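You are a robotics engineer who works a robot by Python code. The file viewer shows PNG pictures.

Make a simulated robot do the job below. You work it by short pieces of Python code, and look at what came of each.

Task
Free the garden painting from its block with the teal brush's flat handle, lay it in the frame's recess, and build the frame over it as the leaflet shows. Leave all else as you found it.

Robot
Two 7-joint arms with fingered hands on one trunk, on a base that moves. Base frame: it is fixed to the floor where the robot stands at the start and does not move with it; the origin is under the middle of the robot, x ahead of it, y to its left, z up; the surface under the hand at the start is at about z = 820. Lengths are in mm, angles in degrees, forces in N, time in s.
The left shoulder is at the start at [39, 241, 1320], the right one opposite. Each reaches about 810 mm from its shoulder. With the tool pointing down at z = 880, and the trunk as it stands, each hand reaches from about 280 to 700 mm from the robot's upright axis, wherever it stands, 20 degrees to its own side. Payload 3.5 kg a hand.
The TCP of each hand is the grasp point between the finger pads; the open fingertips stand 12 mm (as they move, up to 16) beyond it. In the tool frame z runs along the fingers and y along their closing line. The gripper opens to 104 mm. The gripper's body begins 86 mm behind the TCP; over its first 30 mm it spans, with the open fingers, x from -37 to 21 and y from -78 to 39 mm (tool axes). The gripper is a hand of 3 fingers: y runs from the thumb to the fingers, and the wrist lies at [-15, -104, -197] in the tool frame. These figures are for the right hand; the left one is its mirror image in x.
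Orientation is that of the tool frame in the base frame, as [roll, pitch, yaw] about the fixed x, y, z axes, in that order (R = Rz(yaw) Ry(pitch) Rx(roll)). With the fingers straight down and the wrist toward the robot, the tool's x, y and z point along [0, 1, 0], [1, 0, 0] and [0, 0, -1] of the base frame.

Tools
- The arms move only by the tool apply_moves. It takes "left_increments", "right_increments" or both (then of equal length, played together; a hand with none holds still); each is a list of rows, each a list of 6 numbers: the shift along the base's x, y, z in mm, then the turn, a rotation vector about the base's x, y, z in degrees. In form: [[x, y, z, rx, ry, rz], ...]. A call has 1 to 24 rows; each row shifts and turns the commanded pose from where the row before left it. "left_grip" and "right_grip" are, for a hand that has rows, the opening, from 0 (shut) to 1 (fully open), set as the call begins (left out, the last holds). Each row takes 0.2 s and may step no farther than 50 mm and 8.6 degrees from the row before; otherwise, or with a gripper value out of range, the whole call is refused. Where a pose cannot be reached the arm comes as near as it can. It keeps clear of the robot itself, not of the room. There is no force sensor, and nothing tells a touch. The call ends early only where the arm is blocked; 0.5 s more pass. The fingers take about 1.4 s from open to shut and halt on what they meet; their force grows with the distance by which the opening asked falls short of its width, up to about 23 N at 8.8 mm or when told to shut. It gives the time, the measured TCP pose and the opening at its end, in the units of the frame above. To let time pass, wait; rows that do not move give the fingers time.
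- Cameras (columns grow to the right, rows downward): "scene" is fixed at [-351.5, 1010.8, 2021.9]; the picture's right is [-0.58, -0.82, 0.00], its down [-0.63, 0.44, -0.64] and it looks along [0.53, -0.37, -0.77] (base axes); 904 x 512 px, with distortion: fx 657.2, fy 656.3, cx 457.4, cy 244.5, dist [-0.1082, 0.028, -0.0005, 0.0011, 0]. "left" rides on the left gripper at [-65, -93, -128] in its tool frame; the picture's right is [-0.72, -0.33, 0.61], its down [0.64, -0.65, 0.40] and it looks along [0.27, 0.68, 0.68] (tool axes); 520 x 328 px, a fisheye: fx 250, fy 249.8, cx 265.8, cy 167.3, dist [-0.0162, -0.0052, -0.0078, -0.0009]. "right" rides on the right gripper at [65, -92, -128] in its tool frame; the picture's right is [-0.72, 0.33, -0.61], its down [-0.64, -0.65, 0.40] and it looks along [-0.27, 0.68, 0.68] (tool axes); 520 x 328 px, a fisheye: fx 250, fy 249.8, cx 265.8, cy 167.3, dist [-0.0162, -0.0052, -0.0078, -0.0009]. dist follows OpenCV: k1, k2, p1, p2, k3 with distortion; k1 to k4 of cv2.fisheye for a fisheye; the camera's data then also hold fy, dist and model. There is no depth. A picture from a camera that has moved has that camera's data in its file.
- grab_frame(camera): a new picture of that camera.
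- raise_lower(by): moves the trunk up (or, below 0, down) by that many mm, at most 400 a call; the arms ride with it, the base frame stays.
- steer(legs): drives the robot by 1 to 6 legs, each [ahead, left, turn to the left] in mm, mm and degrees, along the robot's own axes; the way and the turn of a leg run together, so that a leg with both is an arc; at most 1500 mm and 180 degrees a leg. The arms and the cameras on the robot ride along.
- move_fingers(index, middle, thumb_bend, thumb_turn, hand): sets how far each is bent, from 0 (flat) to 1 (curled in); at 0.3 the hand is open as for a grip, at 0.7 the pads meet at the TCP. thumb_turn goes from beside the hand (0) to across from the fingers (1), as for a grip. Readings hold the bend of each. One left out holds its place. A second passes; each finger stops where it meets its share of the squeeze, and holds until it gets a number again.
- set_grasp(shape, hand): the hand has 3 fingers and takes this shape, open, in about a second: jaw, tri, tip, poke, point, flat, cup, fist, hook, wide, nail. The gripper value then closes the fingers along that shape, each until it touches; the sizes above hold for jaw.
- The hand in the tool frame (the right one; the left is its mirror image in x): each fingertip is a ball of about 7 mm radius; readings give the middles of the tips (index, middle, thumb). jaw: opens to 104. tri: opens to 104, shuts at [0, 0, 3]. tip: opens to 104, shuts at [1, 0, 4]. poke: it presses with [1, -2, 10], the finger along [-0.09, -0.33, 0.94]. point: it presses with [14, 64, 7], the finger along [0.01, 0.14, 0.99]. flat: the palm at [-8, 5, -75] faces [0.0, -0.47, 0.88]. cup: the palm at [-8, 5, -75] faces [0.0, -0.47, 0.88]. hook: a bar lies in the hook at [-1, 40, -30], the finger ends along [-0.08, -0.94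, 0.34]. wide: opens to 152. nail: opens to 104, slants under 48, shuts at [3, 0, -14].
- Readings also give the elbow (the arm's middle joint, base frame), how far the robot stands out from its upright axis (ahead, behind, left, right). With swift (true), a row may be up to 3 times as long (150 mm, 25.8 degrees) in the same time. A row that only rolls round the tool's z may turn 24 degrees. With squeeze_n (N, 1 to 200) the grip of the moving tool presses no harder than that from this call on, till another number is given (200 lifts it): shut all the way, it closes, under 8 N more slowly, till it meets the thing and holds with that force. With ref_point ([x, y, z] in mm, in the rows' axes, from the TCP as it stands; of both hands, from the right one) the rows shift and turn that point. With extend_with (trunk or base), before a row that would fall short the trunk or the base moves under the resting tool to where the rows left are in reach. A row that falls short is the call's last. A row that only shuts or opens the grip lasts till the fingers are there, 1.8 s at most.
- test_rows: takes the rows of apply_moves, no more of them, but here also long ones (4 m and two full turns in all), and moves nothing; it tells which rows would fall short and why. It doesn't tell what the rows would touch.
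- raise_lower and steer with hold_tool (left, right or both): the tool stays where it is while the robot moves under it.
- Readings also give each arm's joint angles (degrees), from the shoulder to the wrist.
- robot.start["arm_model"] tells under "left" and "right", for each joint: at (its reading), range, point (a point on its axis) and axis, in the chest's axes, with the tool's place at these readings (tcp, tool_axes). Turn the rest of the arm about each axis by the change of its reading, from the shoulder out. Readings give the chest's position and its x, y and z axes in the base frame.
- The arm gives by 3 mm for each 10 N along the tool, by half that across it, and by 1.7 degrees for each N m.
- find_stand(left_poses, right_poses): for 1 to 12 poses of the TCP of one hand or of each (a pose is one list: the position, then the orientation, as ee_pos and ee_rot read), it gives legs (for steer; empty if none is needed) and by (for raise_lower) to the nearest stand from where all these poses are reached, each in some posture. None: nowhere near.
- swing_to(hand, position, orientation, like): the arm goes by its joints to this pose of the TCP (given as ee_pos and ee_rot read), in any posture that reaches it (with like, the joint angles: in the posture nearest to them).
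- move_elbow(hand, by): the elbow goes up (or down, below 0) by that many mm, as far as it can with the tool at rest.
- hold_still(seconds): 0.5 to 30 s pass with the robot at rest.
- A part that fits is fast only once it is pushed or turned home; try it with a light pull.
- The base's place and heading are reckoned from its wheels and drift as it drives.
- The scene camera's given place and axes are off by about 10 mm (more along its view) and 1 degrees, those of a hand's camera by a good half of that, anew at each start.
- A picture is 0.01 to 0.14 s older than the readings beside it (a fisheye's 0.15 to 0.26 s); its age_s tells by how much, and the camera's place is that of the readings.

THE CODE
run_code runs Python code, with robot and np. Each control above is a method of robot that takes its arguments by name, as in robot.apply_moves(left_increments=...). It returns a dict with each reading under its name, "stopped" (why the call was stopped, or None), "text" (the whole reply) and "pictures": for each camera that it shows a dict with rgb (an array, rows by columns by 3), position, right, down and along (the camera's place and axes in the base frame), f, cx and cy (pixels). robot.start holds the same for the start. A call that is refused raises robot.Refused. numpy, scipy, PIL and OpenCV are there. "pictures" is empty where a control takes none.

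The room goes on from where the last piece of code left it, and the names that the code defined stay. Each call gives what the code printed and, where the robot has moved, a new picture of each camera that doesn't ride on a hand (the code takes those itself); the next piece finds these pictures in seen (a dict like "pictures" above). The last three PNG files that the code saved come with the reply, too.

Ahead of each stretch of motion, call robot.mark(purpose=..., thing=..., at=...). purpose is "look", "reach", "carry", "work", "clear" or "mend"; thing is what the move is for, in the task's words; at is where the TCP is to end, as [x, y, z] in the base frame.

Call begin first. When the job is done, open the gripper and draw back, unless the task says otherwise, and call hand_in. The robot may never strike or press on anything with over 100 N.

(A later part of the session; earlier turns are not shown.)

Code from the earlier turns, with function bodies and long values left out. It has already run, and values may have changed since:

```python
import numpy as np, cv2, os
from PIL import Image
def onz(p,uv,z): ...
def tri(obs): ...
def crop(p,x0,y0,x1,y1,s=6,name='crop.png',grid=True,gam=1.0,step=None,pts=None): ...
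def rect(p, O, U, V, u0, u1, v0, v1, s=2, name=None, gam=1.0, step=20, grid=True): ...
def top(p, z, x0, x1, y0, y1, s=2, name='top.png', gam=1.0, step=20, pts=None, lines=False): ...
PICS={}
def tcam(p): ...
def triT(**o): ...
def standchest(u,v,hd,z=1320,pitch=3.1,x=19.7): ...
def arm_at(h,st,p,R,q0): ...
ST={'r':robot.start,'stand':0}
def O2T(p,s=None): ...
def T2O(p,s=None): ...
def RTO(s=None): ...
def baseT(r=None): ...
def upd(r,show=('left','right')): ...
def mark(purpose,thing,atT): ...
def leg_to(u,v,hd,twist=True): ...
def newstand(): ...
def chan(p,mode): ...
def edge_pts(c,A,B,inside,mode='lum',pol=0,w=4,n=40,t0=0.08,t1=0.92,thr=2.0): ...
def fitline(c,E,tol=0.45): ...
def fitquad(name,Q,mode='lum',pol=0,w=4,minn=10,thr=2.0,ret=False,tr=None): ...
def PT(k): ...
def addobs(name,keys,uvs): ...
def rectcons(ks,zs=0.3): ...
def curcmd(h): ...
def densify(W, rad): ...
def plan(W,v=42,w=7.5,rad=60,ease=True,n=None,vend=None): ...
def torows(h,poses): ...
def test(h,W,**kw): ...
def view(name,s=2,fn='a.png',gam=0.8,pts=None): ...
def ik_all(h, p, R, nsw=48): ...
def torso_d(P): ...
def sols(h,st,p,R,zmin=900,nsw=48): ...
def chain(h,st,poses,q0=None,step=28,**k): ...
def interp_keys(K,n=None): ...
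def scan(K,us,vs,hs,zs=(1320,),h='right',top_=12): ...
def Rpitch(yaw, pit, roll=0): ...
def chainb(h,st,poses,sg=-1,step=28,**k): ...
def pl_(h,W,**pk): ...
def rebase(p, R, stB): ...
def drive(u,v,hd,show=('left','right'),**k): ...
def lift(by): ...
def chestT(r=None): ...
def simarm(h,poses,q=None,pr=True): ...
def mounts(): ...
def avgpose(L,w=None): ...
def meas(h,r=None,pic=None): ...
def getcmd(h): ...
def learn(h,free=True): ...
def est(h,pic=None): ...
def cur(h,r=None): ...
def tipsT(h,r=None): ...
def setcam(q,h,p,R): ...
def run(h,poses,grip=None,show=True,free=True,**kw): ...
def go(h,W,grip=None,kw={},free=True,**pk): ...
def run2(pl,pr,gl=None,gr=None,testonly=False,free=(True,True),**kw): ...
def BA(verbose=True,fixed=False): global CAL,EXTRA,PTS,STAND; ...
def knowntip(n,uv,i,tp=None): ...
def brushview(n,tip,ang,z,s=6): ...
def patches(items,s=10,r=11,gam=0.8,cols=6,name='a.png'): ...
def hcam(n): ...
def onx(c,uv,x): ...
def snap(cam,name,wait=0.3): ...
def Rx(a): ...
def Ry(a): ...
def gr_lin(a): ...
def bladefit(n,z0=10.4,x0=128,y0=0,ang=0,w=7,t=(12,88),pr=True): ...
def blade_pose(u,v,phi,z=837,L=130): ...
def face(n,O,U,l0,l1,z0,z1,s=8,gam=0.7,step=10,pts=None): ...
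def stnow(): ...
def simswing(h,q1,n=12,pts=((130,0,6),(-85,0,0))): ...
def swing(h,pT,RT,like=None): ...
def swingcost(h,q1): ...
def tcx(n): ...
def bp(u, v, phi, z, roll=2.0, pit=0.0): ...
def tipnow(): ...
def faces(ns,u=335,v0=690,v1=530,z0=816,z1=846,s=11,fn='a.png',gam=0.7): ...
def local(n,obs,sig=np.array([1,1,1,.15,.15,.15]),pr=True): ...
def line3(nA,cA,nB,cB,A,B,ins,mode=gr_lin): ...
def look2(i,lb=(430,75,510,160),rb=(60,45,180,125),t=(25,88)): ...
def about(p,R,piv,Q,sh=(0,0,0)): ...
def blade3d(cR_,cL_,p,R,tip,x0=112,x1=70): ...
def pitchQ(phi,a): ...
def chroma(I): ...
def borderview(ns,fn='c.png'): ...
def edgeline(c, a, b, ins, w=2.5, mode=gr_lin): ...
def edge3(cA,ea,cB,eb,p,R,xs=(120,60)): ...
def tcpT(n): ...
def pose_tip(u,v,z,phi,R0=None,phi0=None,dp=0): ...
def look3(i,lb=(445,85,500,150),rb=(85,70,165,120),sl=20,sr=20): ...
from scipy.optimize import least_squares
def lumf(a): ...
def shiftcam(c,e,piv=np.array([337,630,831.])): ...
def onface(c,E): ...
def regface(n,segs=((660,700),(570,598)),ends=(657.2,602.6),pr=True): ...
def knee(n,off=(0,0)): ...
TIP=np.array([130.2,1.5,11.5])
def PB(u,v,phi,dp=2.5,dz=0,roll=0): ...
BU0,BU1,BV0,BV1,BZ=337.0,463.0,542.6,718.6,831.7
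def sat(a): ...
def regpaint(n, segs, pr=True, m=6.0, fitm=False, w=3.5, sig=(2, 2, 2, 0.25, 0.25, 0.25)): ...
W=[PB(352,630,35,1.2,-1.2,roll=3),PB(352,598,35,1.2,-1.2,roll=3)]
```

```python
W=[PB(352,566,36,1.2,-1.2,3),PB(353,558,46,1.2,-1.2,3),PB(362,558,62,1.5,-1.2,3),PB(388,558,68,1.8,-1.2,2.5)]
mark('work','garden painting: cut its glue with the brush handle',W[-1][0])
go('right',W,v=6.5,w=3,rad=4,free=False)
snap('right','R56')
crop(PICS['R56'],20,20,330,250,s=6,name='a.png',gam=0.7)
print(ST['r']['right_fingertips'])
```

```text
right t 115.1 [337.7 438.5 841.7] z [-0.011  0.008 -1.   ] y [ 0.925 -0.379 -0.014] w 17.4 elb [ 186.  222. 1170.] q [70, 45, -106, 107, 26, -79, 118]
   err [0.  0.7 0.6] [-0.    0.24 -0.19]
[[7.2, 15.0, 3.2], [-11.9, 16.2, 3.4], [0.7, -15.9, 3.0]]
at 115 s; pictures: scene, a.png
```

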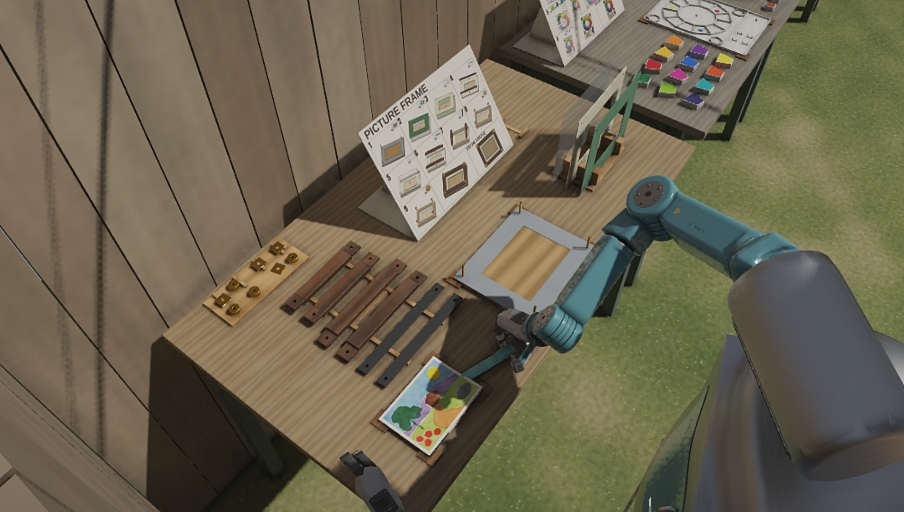

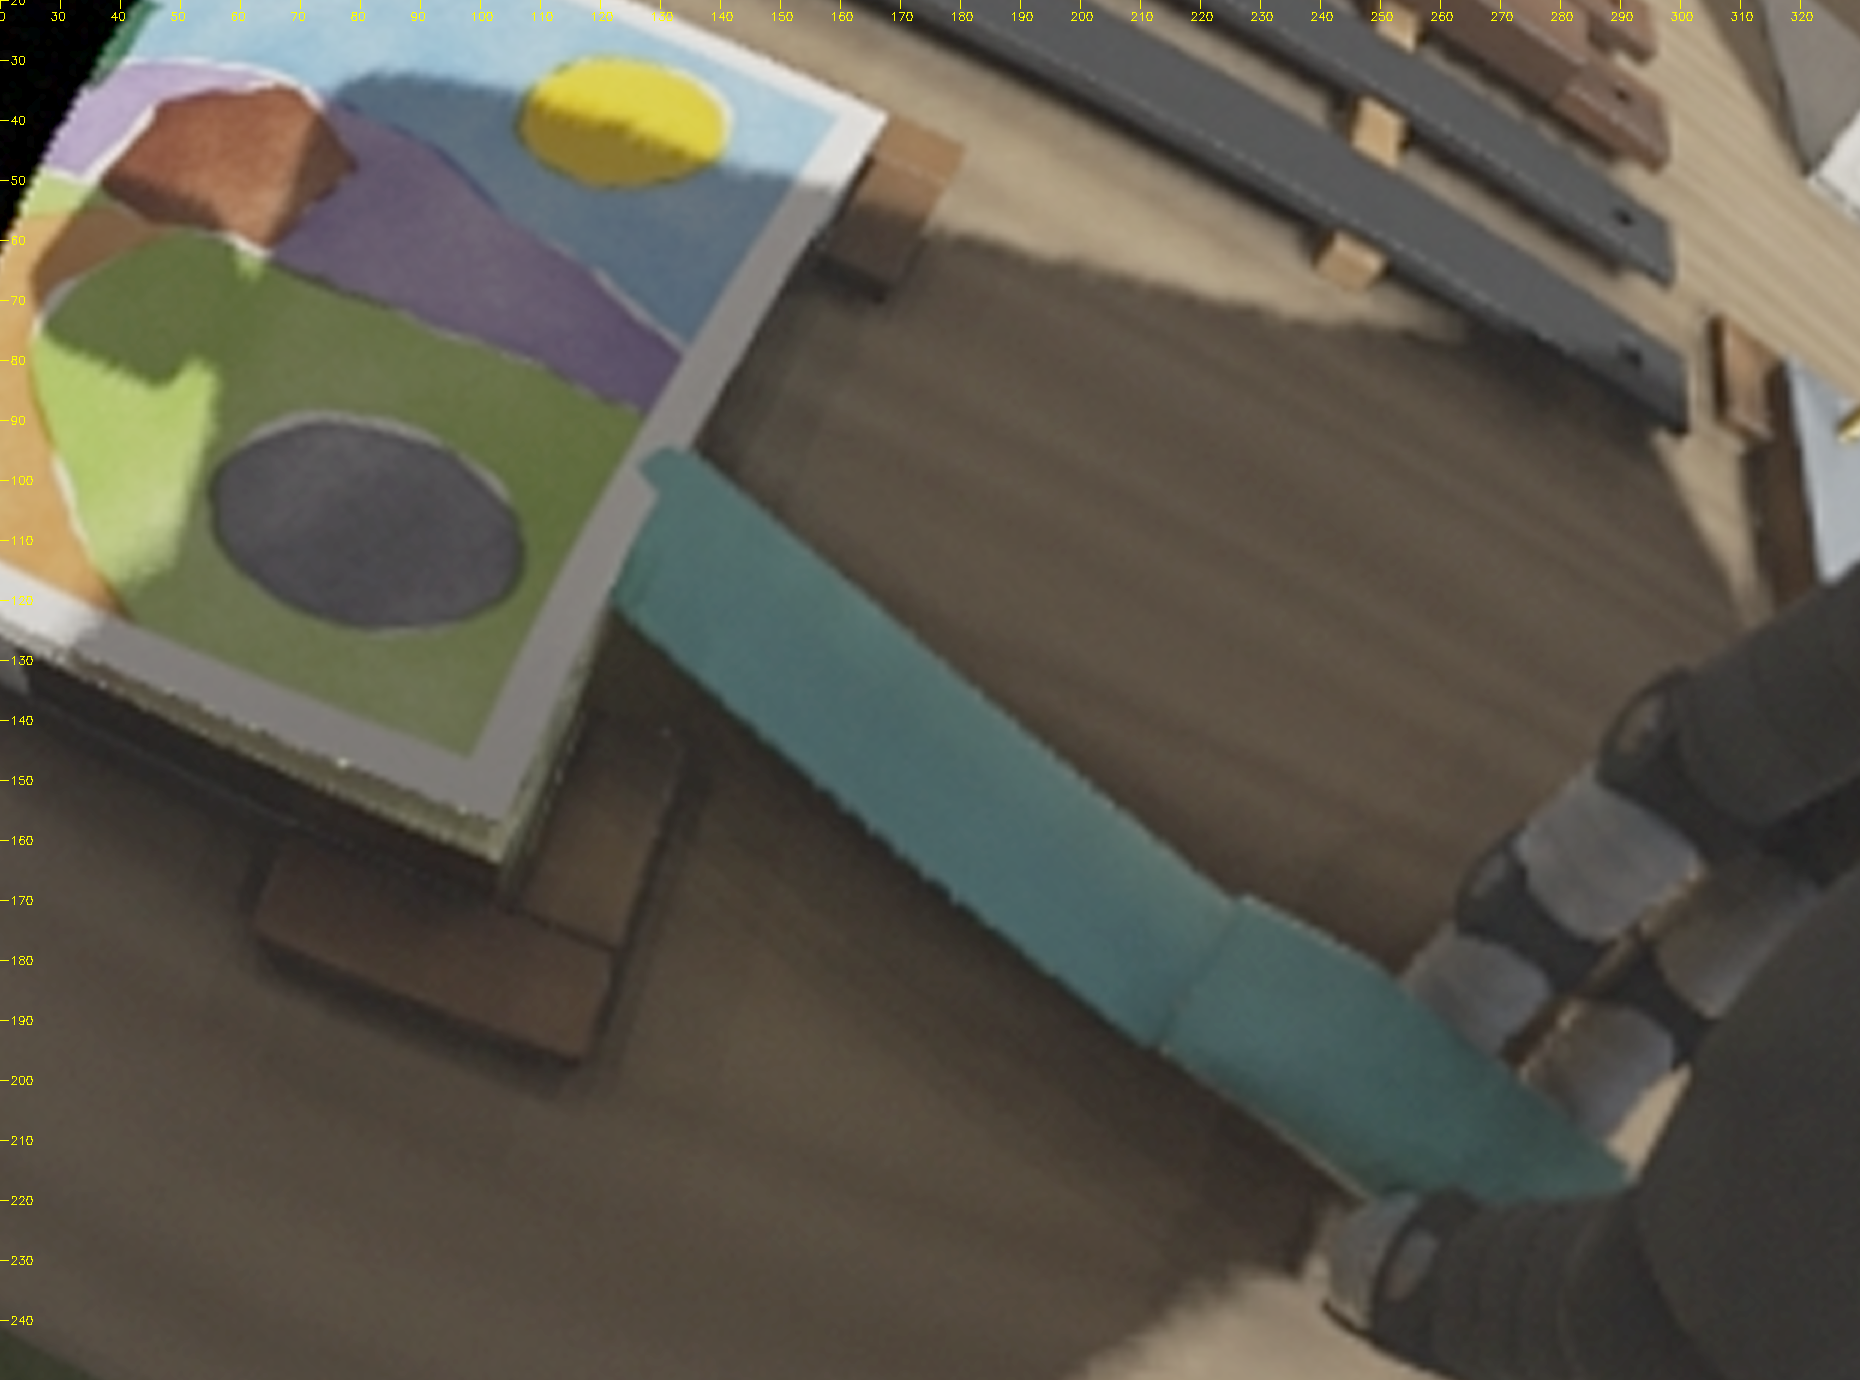

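```python
q=regpaint('R56',[('R',410,455),('F',552,620)])
p,R=tcpT('R56')
def handpose(n,q):
    ch=hcam(n); Rw=np.c_[q['right'],q['down'],q['along']]@np.c_[ch['right'],ch['down'],ch['along']].T; return q['position']-Rw@ch['position'],Rw
pw,Rw=handpose('R56',q); print(p+R@TIP,pw+Rw@TIP)
def outline(pw,Rw,tip=TIP):
    return np.array([pw+Rw@(tip+np.array([x,y,x*0.05])) for x,y in((0,-7),(0,7),(-7,11),(-7,-11),(-30,11),(-30,-11))])
top(q,832,330,440,510,600,s=13,name='a.png',gam=0.6,step=10,pts=outline(pw,Rw)[:,:2])
crop(PICS['R56'],105,75,165,135,s=20,name='b.png',gam=0.6,step=5)
```

```text
R56 [-0.7   0.24 -0.98 -0.14  0.06  0.21  0.  ] [('R', 40), ('F', 29)] cost 1.1
[389.05696793 558.48201449 830.2347307 ] [386.96949491 558.14616675 829.04331169]
at 115 s; pictures: a.png, b.png
```

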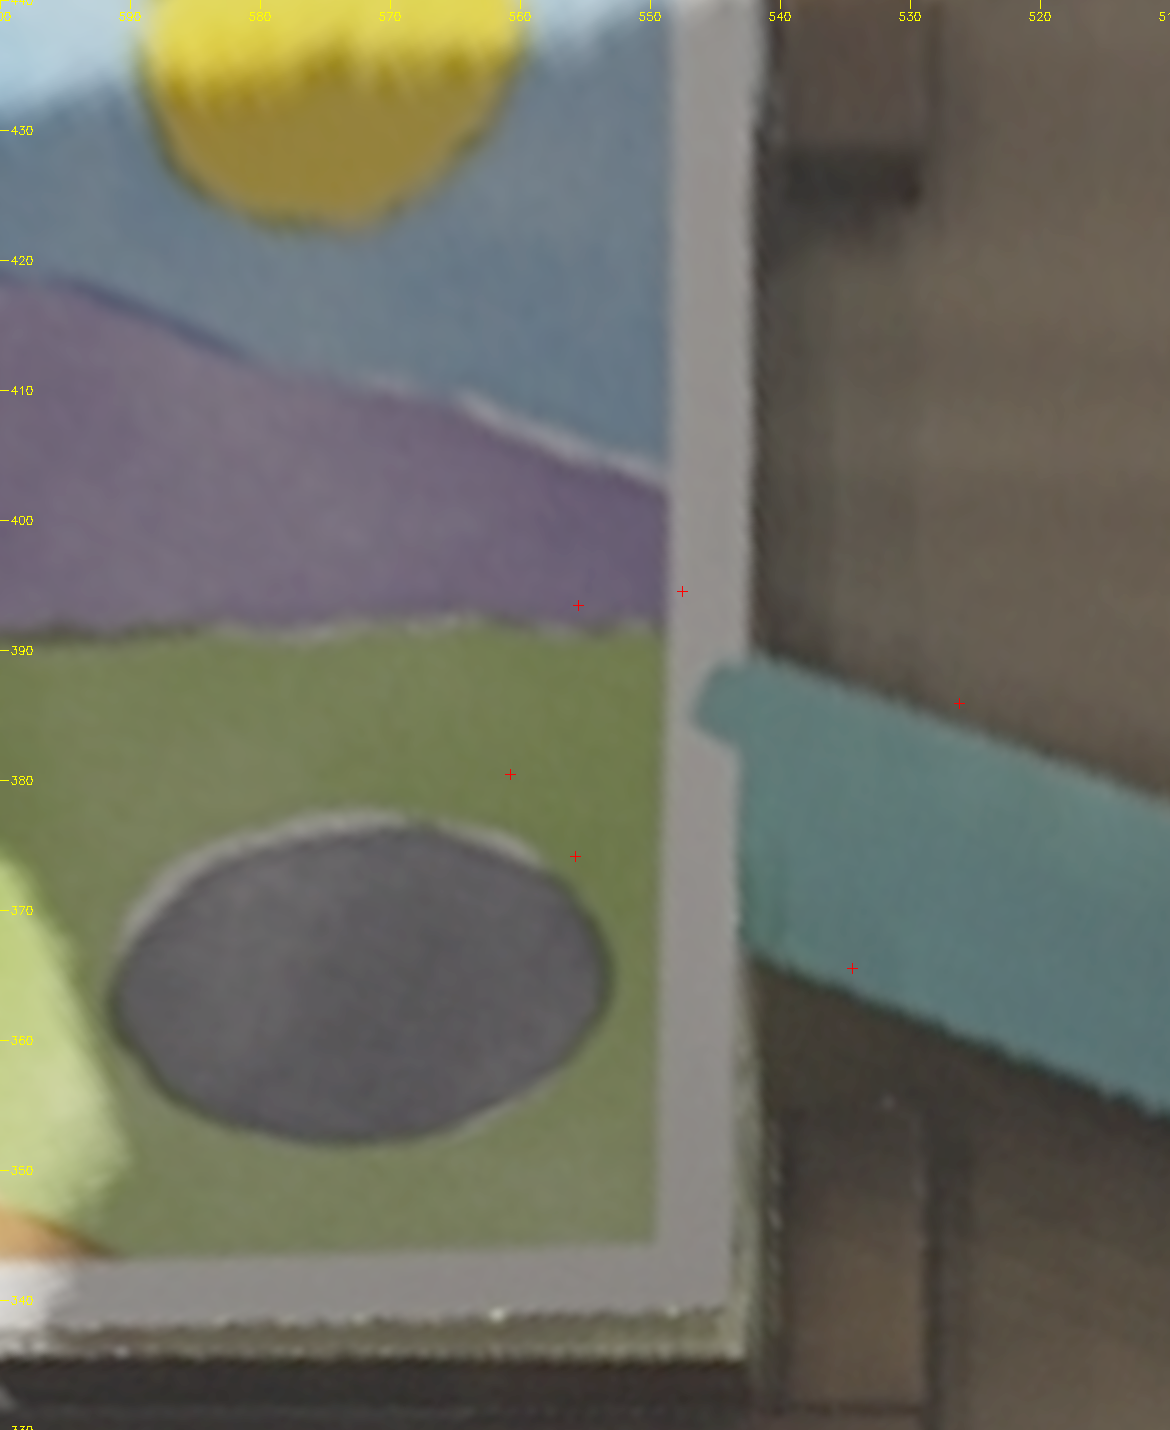

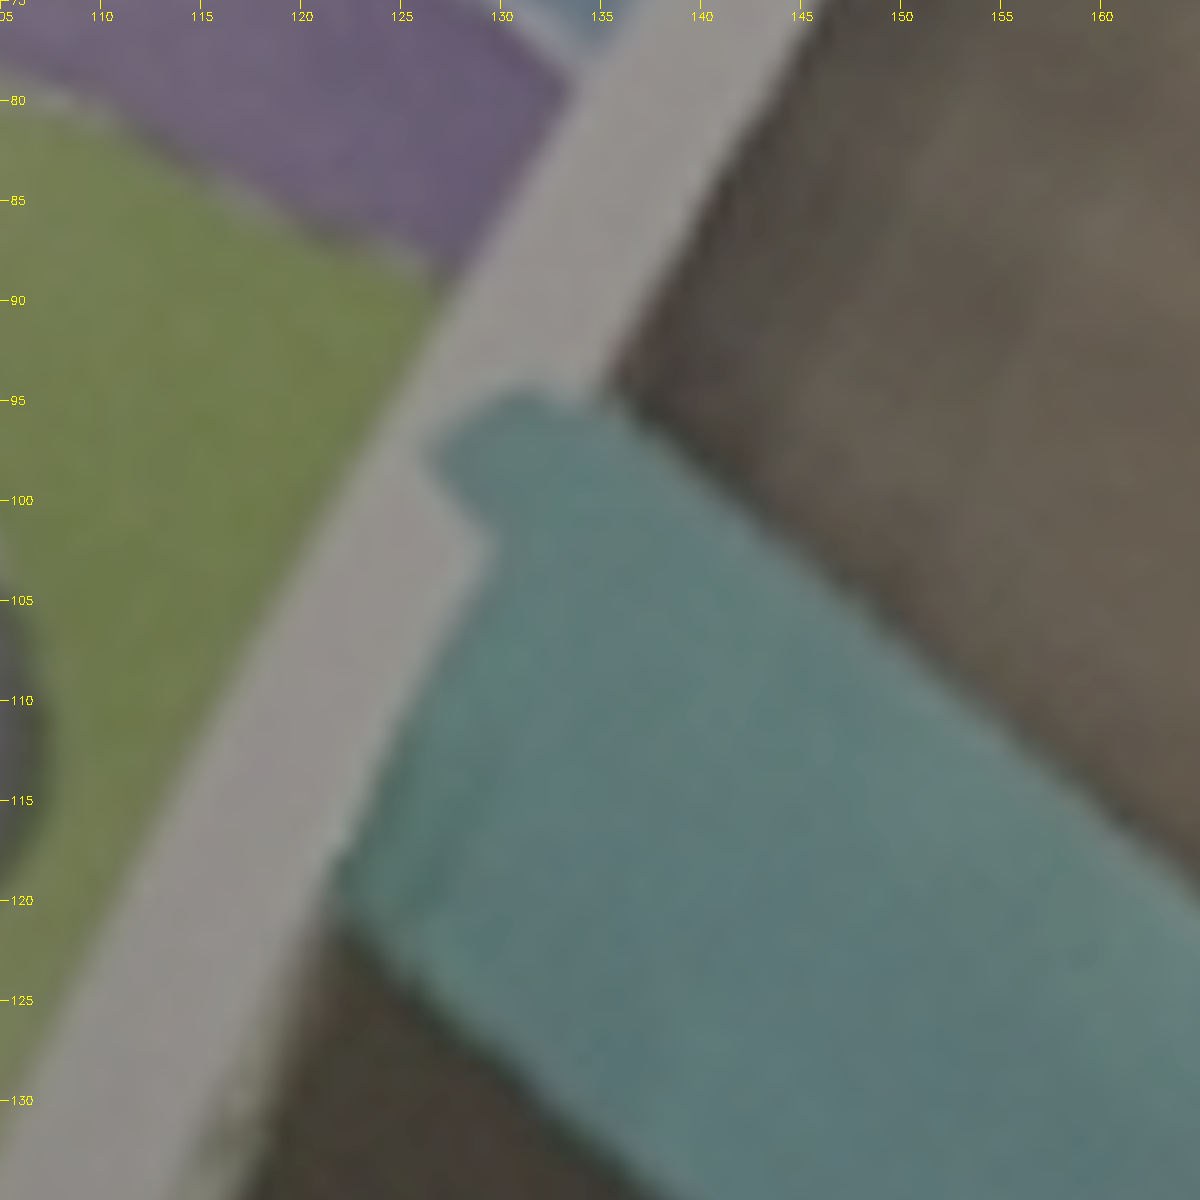

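```python
W=[PB(392,559.5,68,1.8,-1.2,3),PB(424,560,68,1.9,-1.2,3)]
mark('work','garden painting: cut its glue with the brush handle',W[-1][0])
go('right',W,v=4.5,w=3,rad=4,free=False)
snap('right','R57')
crop(PICS['R57'],20,20,330,250,s=6,name='a.png',gam=0.7)
print(ST['r']['right_fingertips'])
```

```text
right t 117.4 [373.5 440.7 840.9] z [-0.017  0.014 -1.   ] y [ 0.926 -0.378 -0.021] w 16.5 elb [ 193.  231. 1172.] q [71, 43, -104, 99, 29, -74, 113]
   err [-0.3  0.8 -0.4] [ 0.23  0.06 -0.12]
[[6.4, 14.7, 4.2], [-10.8, 15.9, 4.2], [0.7, -15.9, 3.0]]
at 117 s; pictures: scene, a.png
```

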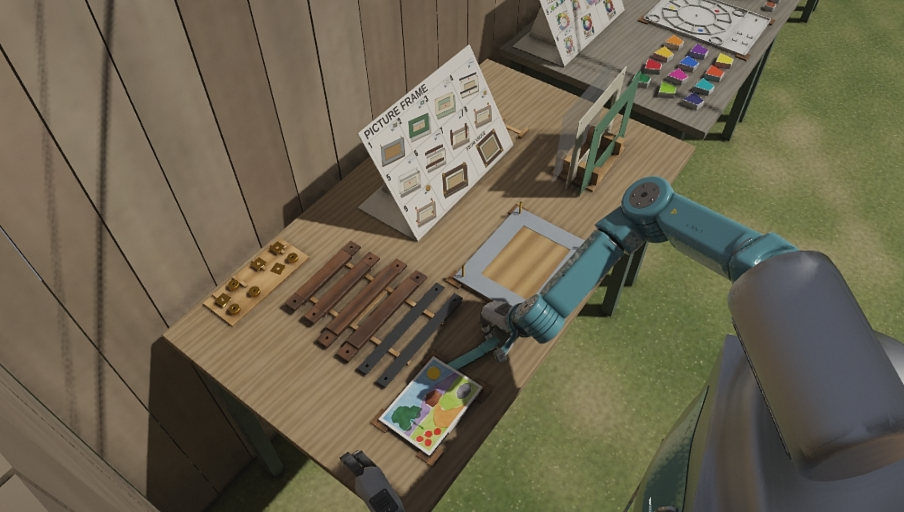

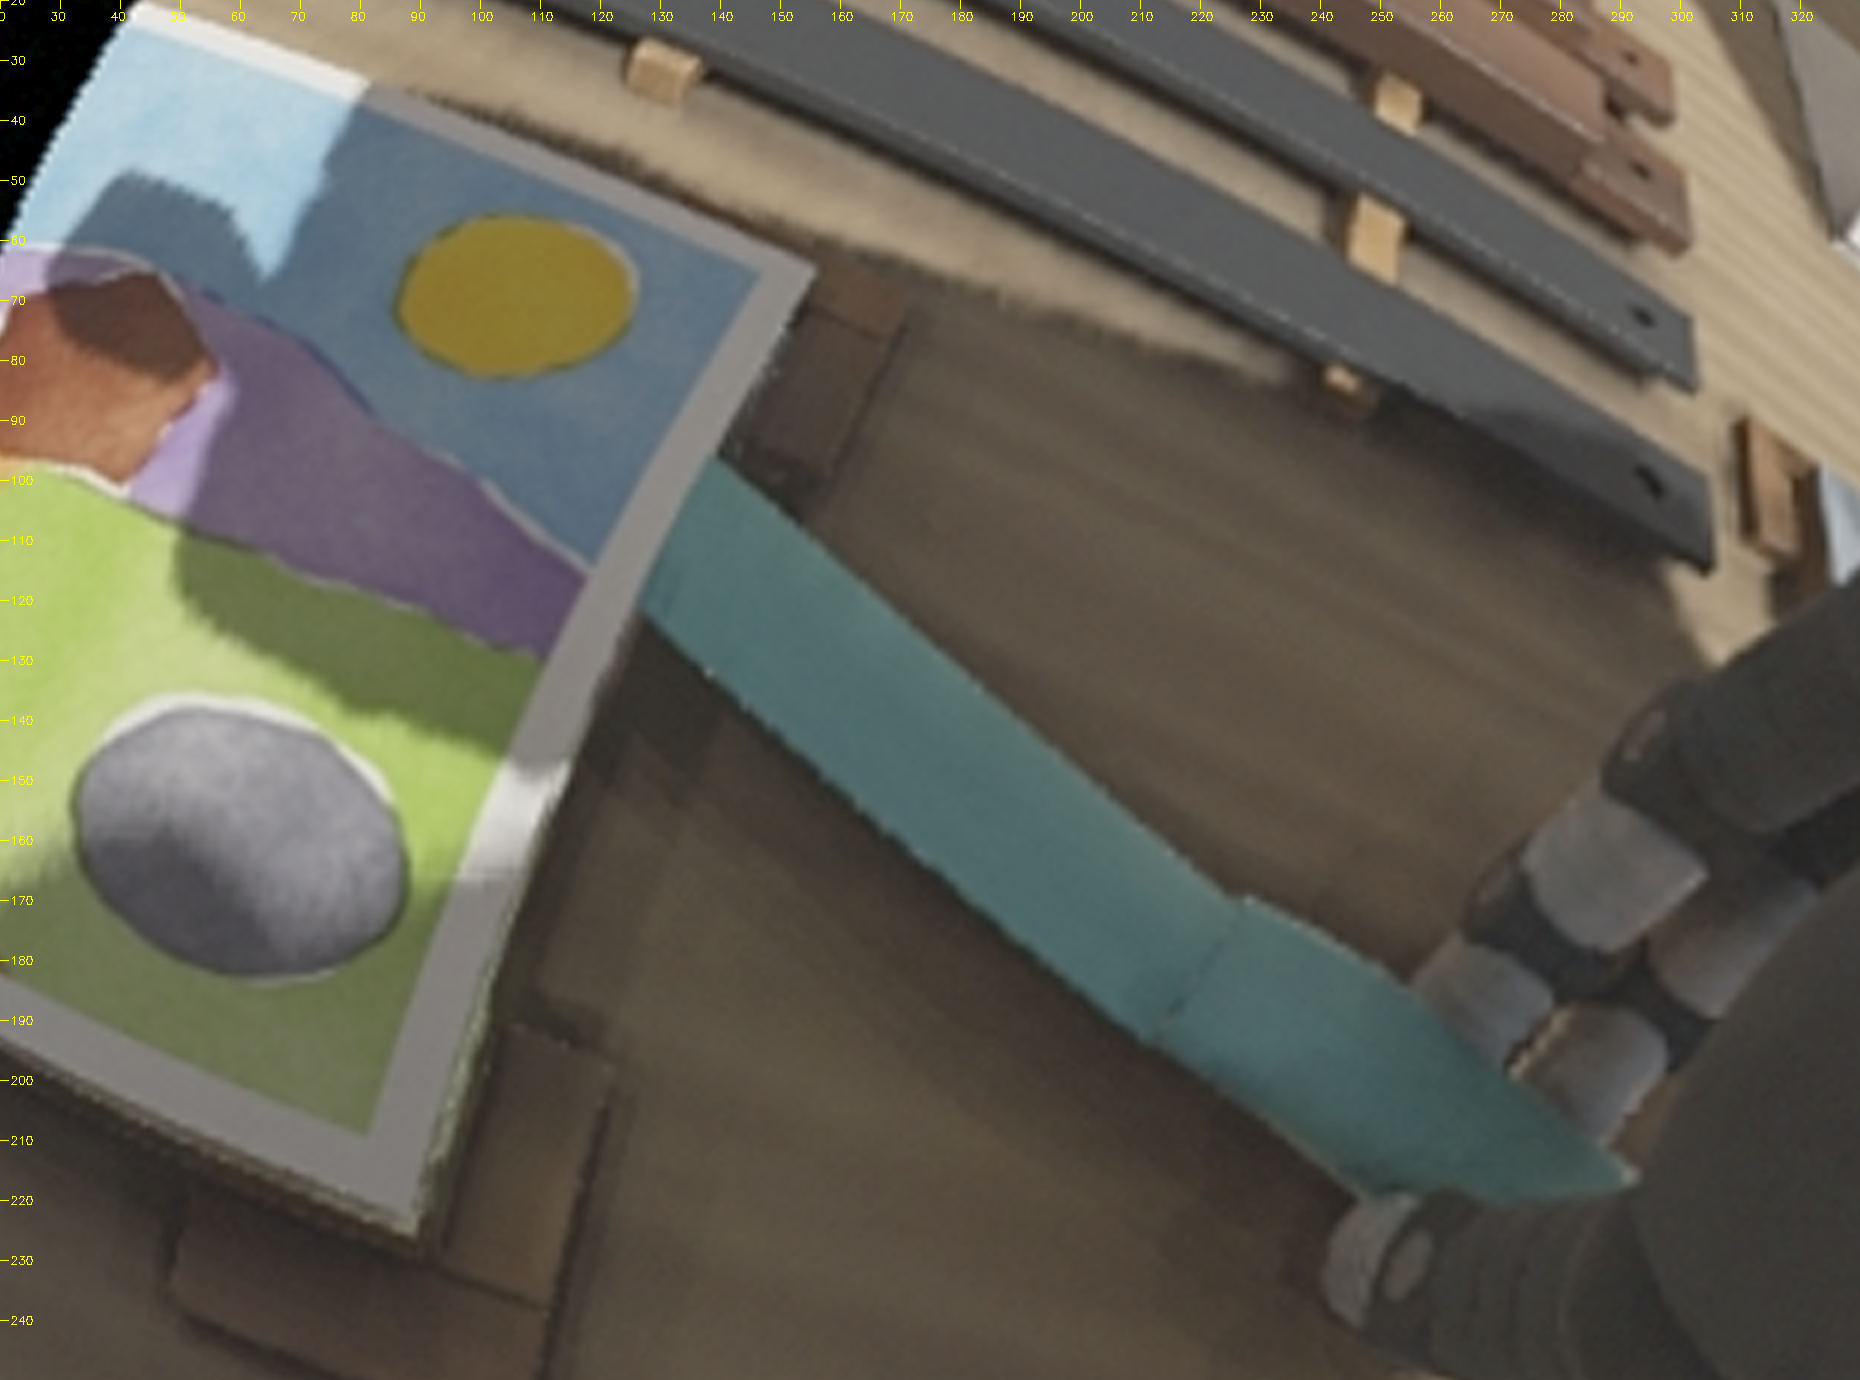

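```python
q=regpaint('R57',[('R',442,456),('F',552,640)])
print(q['position'])
I=rect(q,[0,BV0,850],[1,0,0],[0,0,-1],325,475,0,35,12,gam=0.6)
for u in range(330,475,10): cv2.putText(I,str(u),(int((u-325)*12)-10,20),0,0.4,(255,255,0))
cv2.line(I,(0,int((850-831.3)*12)),(1800,int((850-831.3)*12)),(255,0,0))
Image.fromarray(I).save('a.png')
im=top(q,831.7,325,475,530,565,s=12,name=None,gam=0.6,step=10)
im=cv2.resize(np.ascontiguousarray(np.rot90(im,-1)),None,fx=1,fy=2.5,interpolation=cv2.INTER_CUBIC); Image.fromarray(im).save('b.png')
snap('left','L57'); crop(PICS['L57'],380,20,519,190,s=10,name='c.png',gam=0.7)
```

```text
R57 [-0.43  0.85 -0.37 -0.15  0.03  0.24  0.  ] [('R', 40), ('F', 40)] cost 1.1
[314.45091199 531.00924586 966.89231971]
at 117 s; pictures: a.png, b.png, c.png
```

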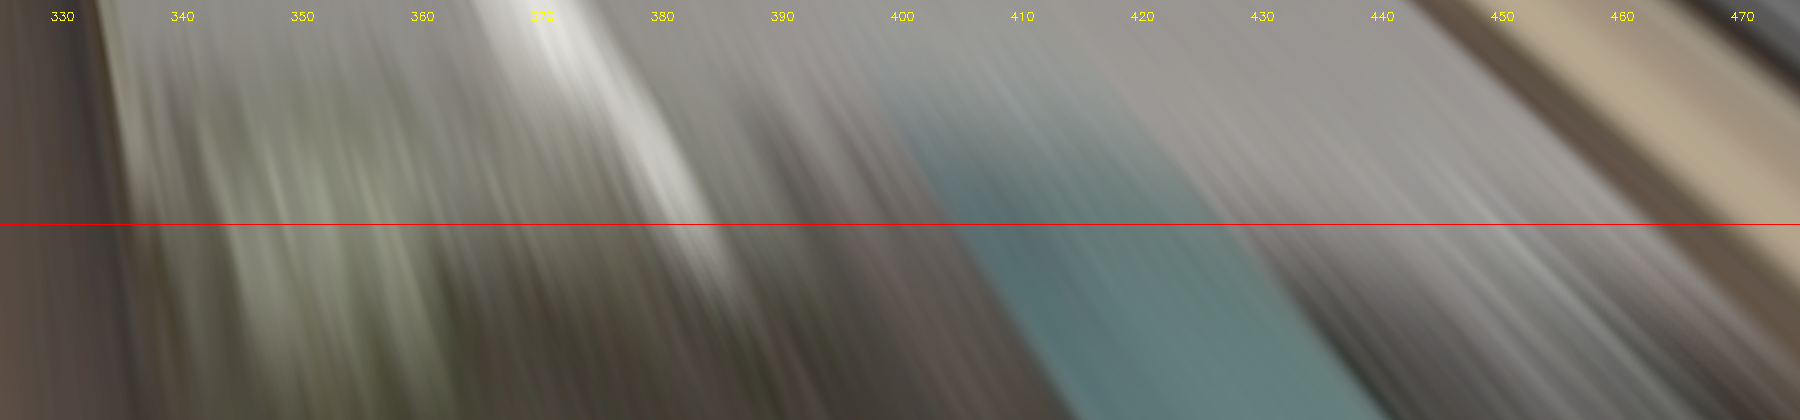

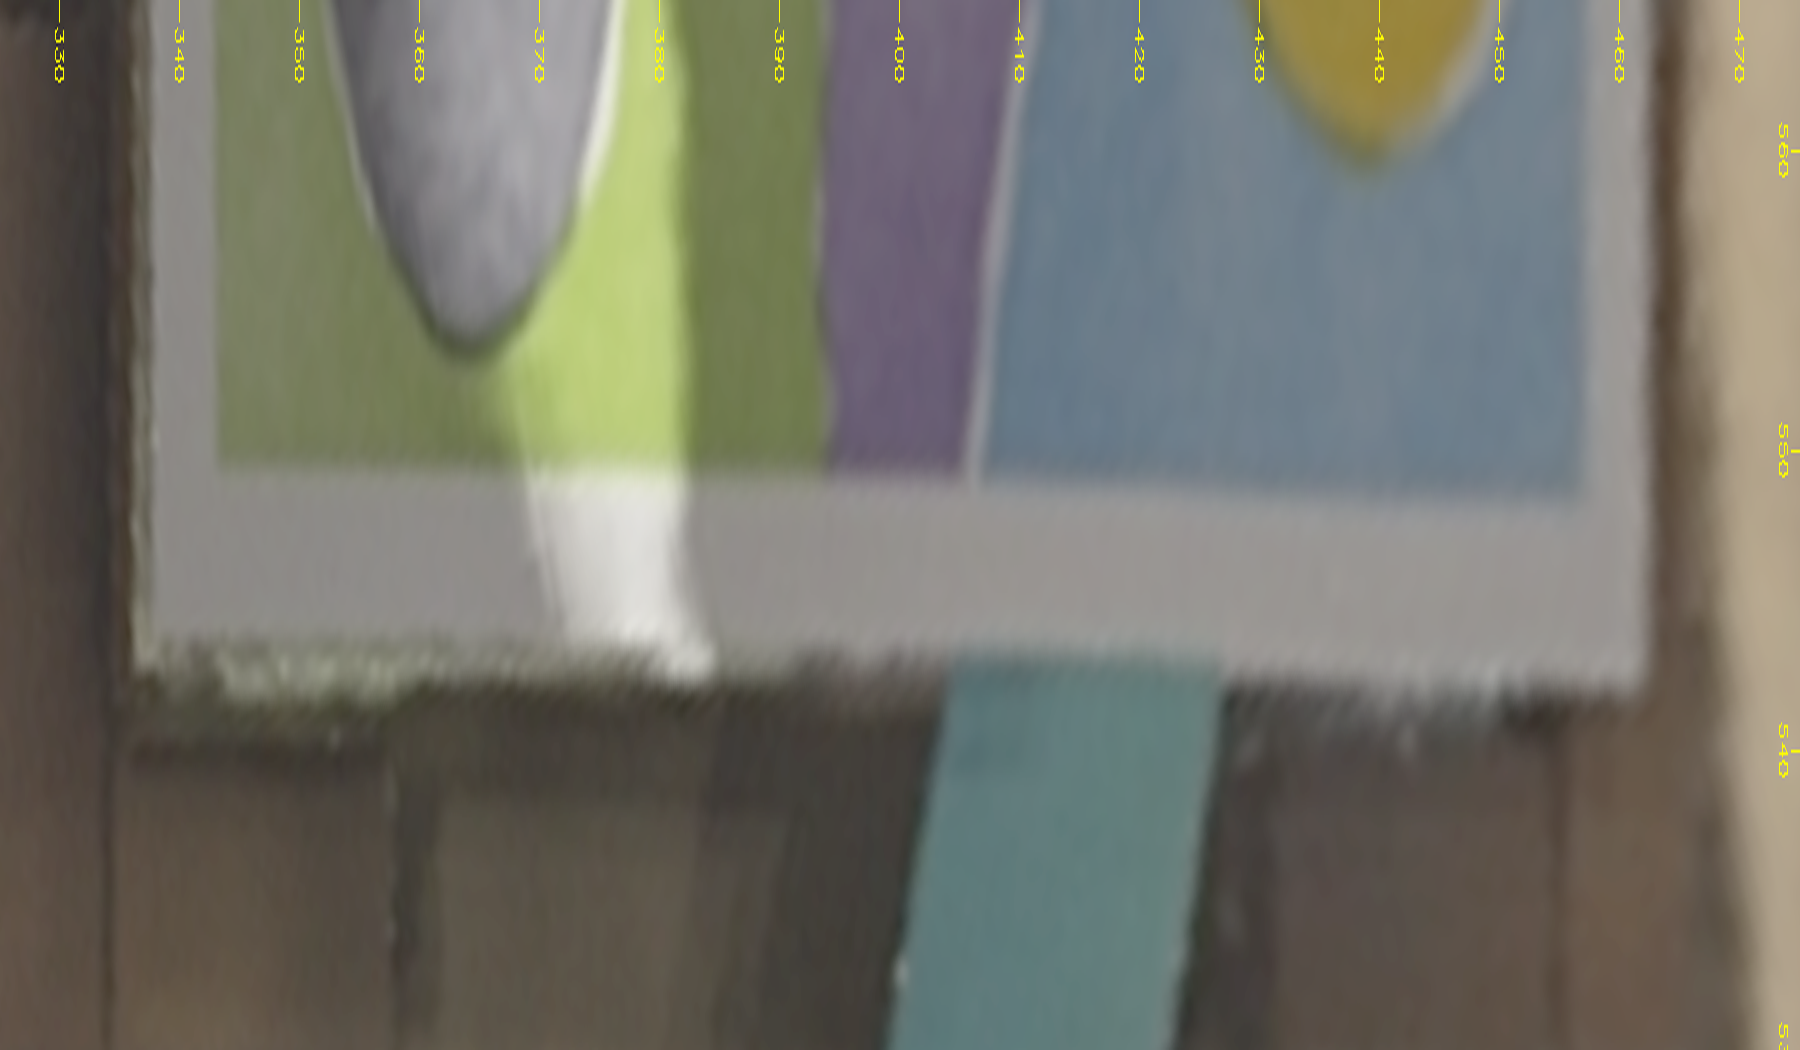

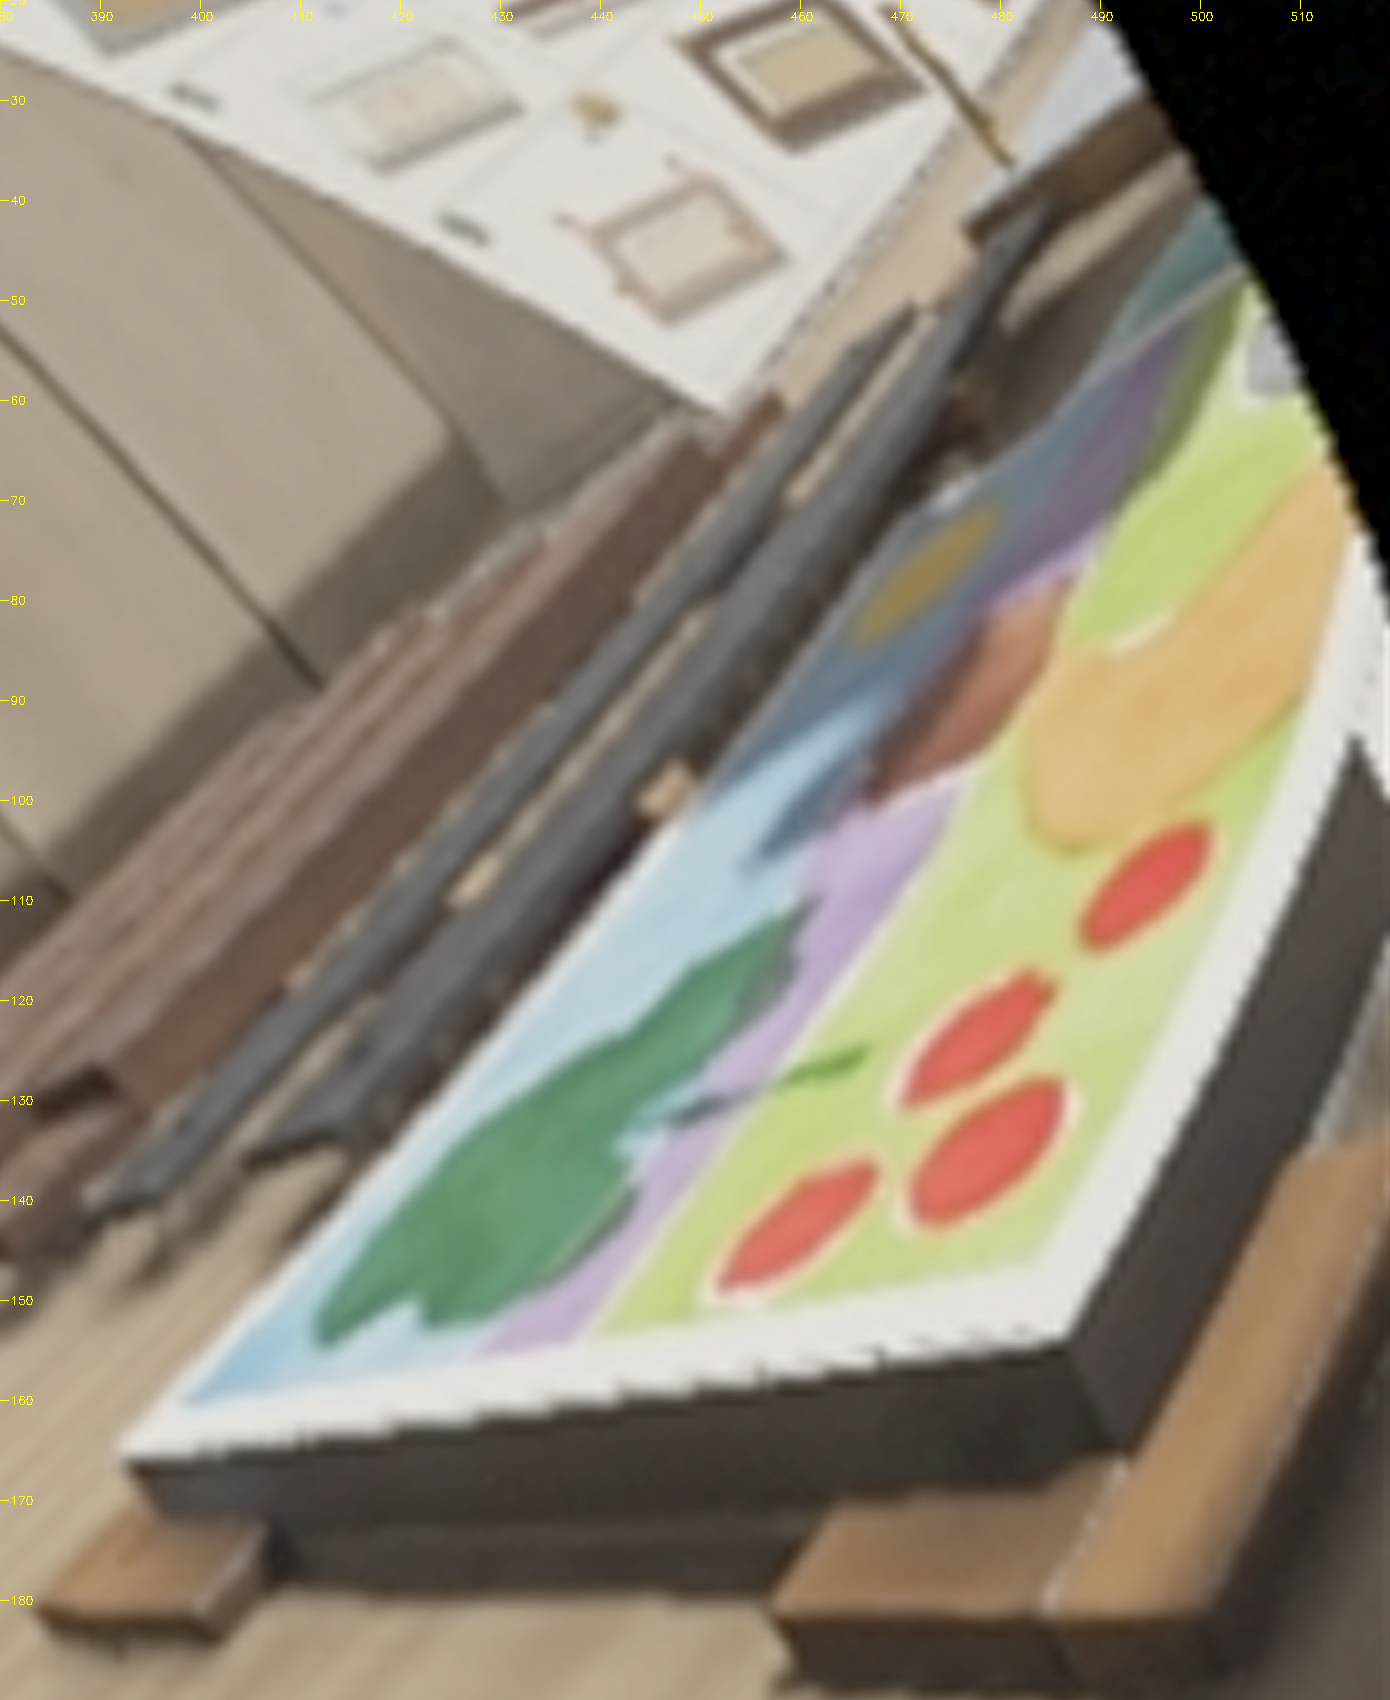

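```python
for k,ob in {'hole1R':dict(R52=(319.7,67.7),R53=(276.5,47.5),R56=(292,79),R57=(295,100)),'hole2R':dict(R52=(307.7,47.5),R53=(269.5,28.7),R56=(290.7,56),R57=(293.7,72.5))}.items():
    X,e=tri([(tcx(n),uv) for n,uv in ob.items()]); print(k,X.round(1),np.round(e,1).tolist())
W=[PB(441,560,72,2.6,-1.2,3),PB(449,559,92,4.8,-1.2,3),PB(449,560,112,5.0,-1.2,3),PB(448,568,127,5.0,-1.2,3),PB(447,590,129,5.0,-1.2,3)]
for w in W: print(w[0].round(1),(w[0]+w[1]@np.array([-81,0,1])).round(0))
test('right',W,v=15,w=5,rad=4)
```

```text
hole1R [508.9 400.8 832.8] [[0.0, -0.1], [-0.1, -0.4], [-0.4, 0.3], [0.4, 0.3]]
hole2R [557.5 400.9 833.4] [[-0.0, 0.1], [-0.1, -0.6], [-0.2, 0.5], [0.3, 0.1]]
[399.3 436.8 842.9] [374. 360. 843.]
[452.  429.5 847.9] [455. 349. 851.]
[496.1 439.4 848.4] [526. 364. 851.]
[524.7 463.7 848.4] [573. 399. 851.]
[527.3 488.4 848.4] [578. 425. 851.]
16 rows: every row is in reach
right fingertips at the last pose, as now bent (base frame): [[313.0, 646.0, 844.0], [328.0, 638.0, 844.0], [302.0, 616.0, 845.0]]
at 117 s; pictures: scene
```

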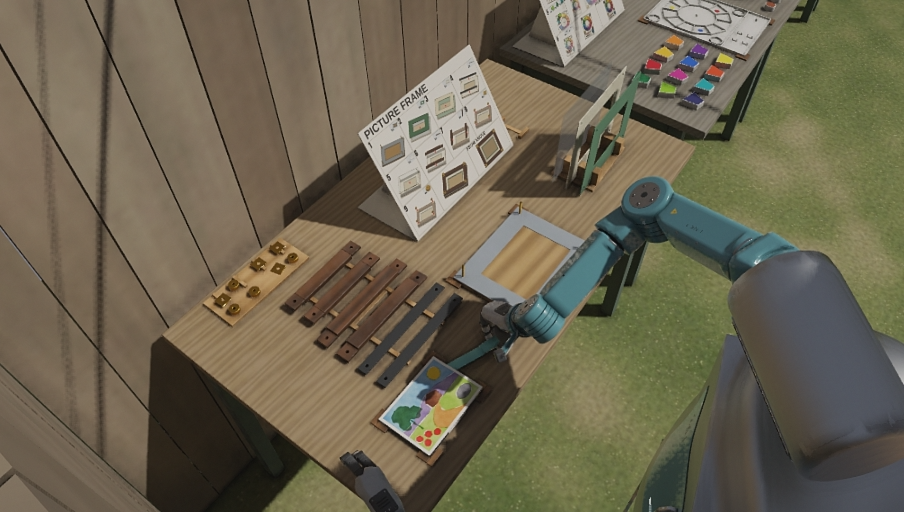

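```python
mark('work','garden painting: cut its glue with the brush handle',W[-1][0])
A=pl_('right',W[:1],v=5,w=3,ease=False); B=plan([A[-1]]+W[1:4],v=8,w=3.5,rad=5,ease=False); C=plan([B[-1]]+W[4:],v=5,w=3,ease=False)
print(len(A),len(B),len(C))
run('right',A+B+C,free=False)
snap('right','R58');snap('left','L58')
crop(PICS['R58'],20,0,330,250,s=6,name='a.png',gam=0.7); crop(PICS['L58'],400,20,519,150,s=10,name='b.png',gam=0.7)
print(ST['r']['right_fingertips'])
```

```text
6 18 5
right t 124.1 [525.6 488.4 848.2] z [ 0.014 -0.05  -0.999] y [ 0.782  0.623 -0.02 ] w 17.1 elb [ 221.  319. 1172.] q [75, 26, -103, 42, 98, -27, -12]
   err [-1.7 -0.  -0.1] [ 0.07  0.18 -0.33]
[[6.4, 14.7, 4.2], [-11.5, 15.8, 4.0], [-1.4, -17.4, 3.9]]
at 124 s; pictures: scene, a.png, b.png
```

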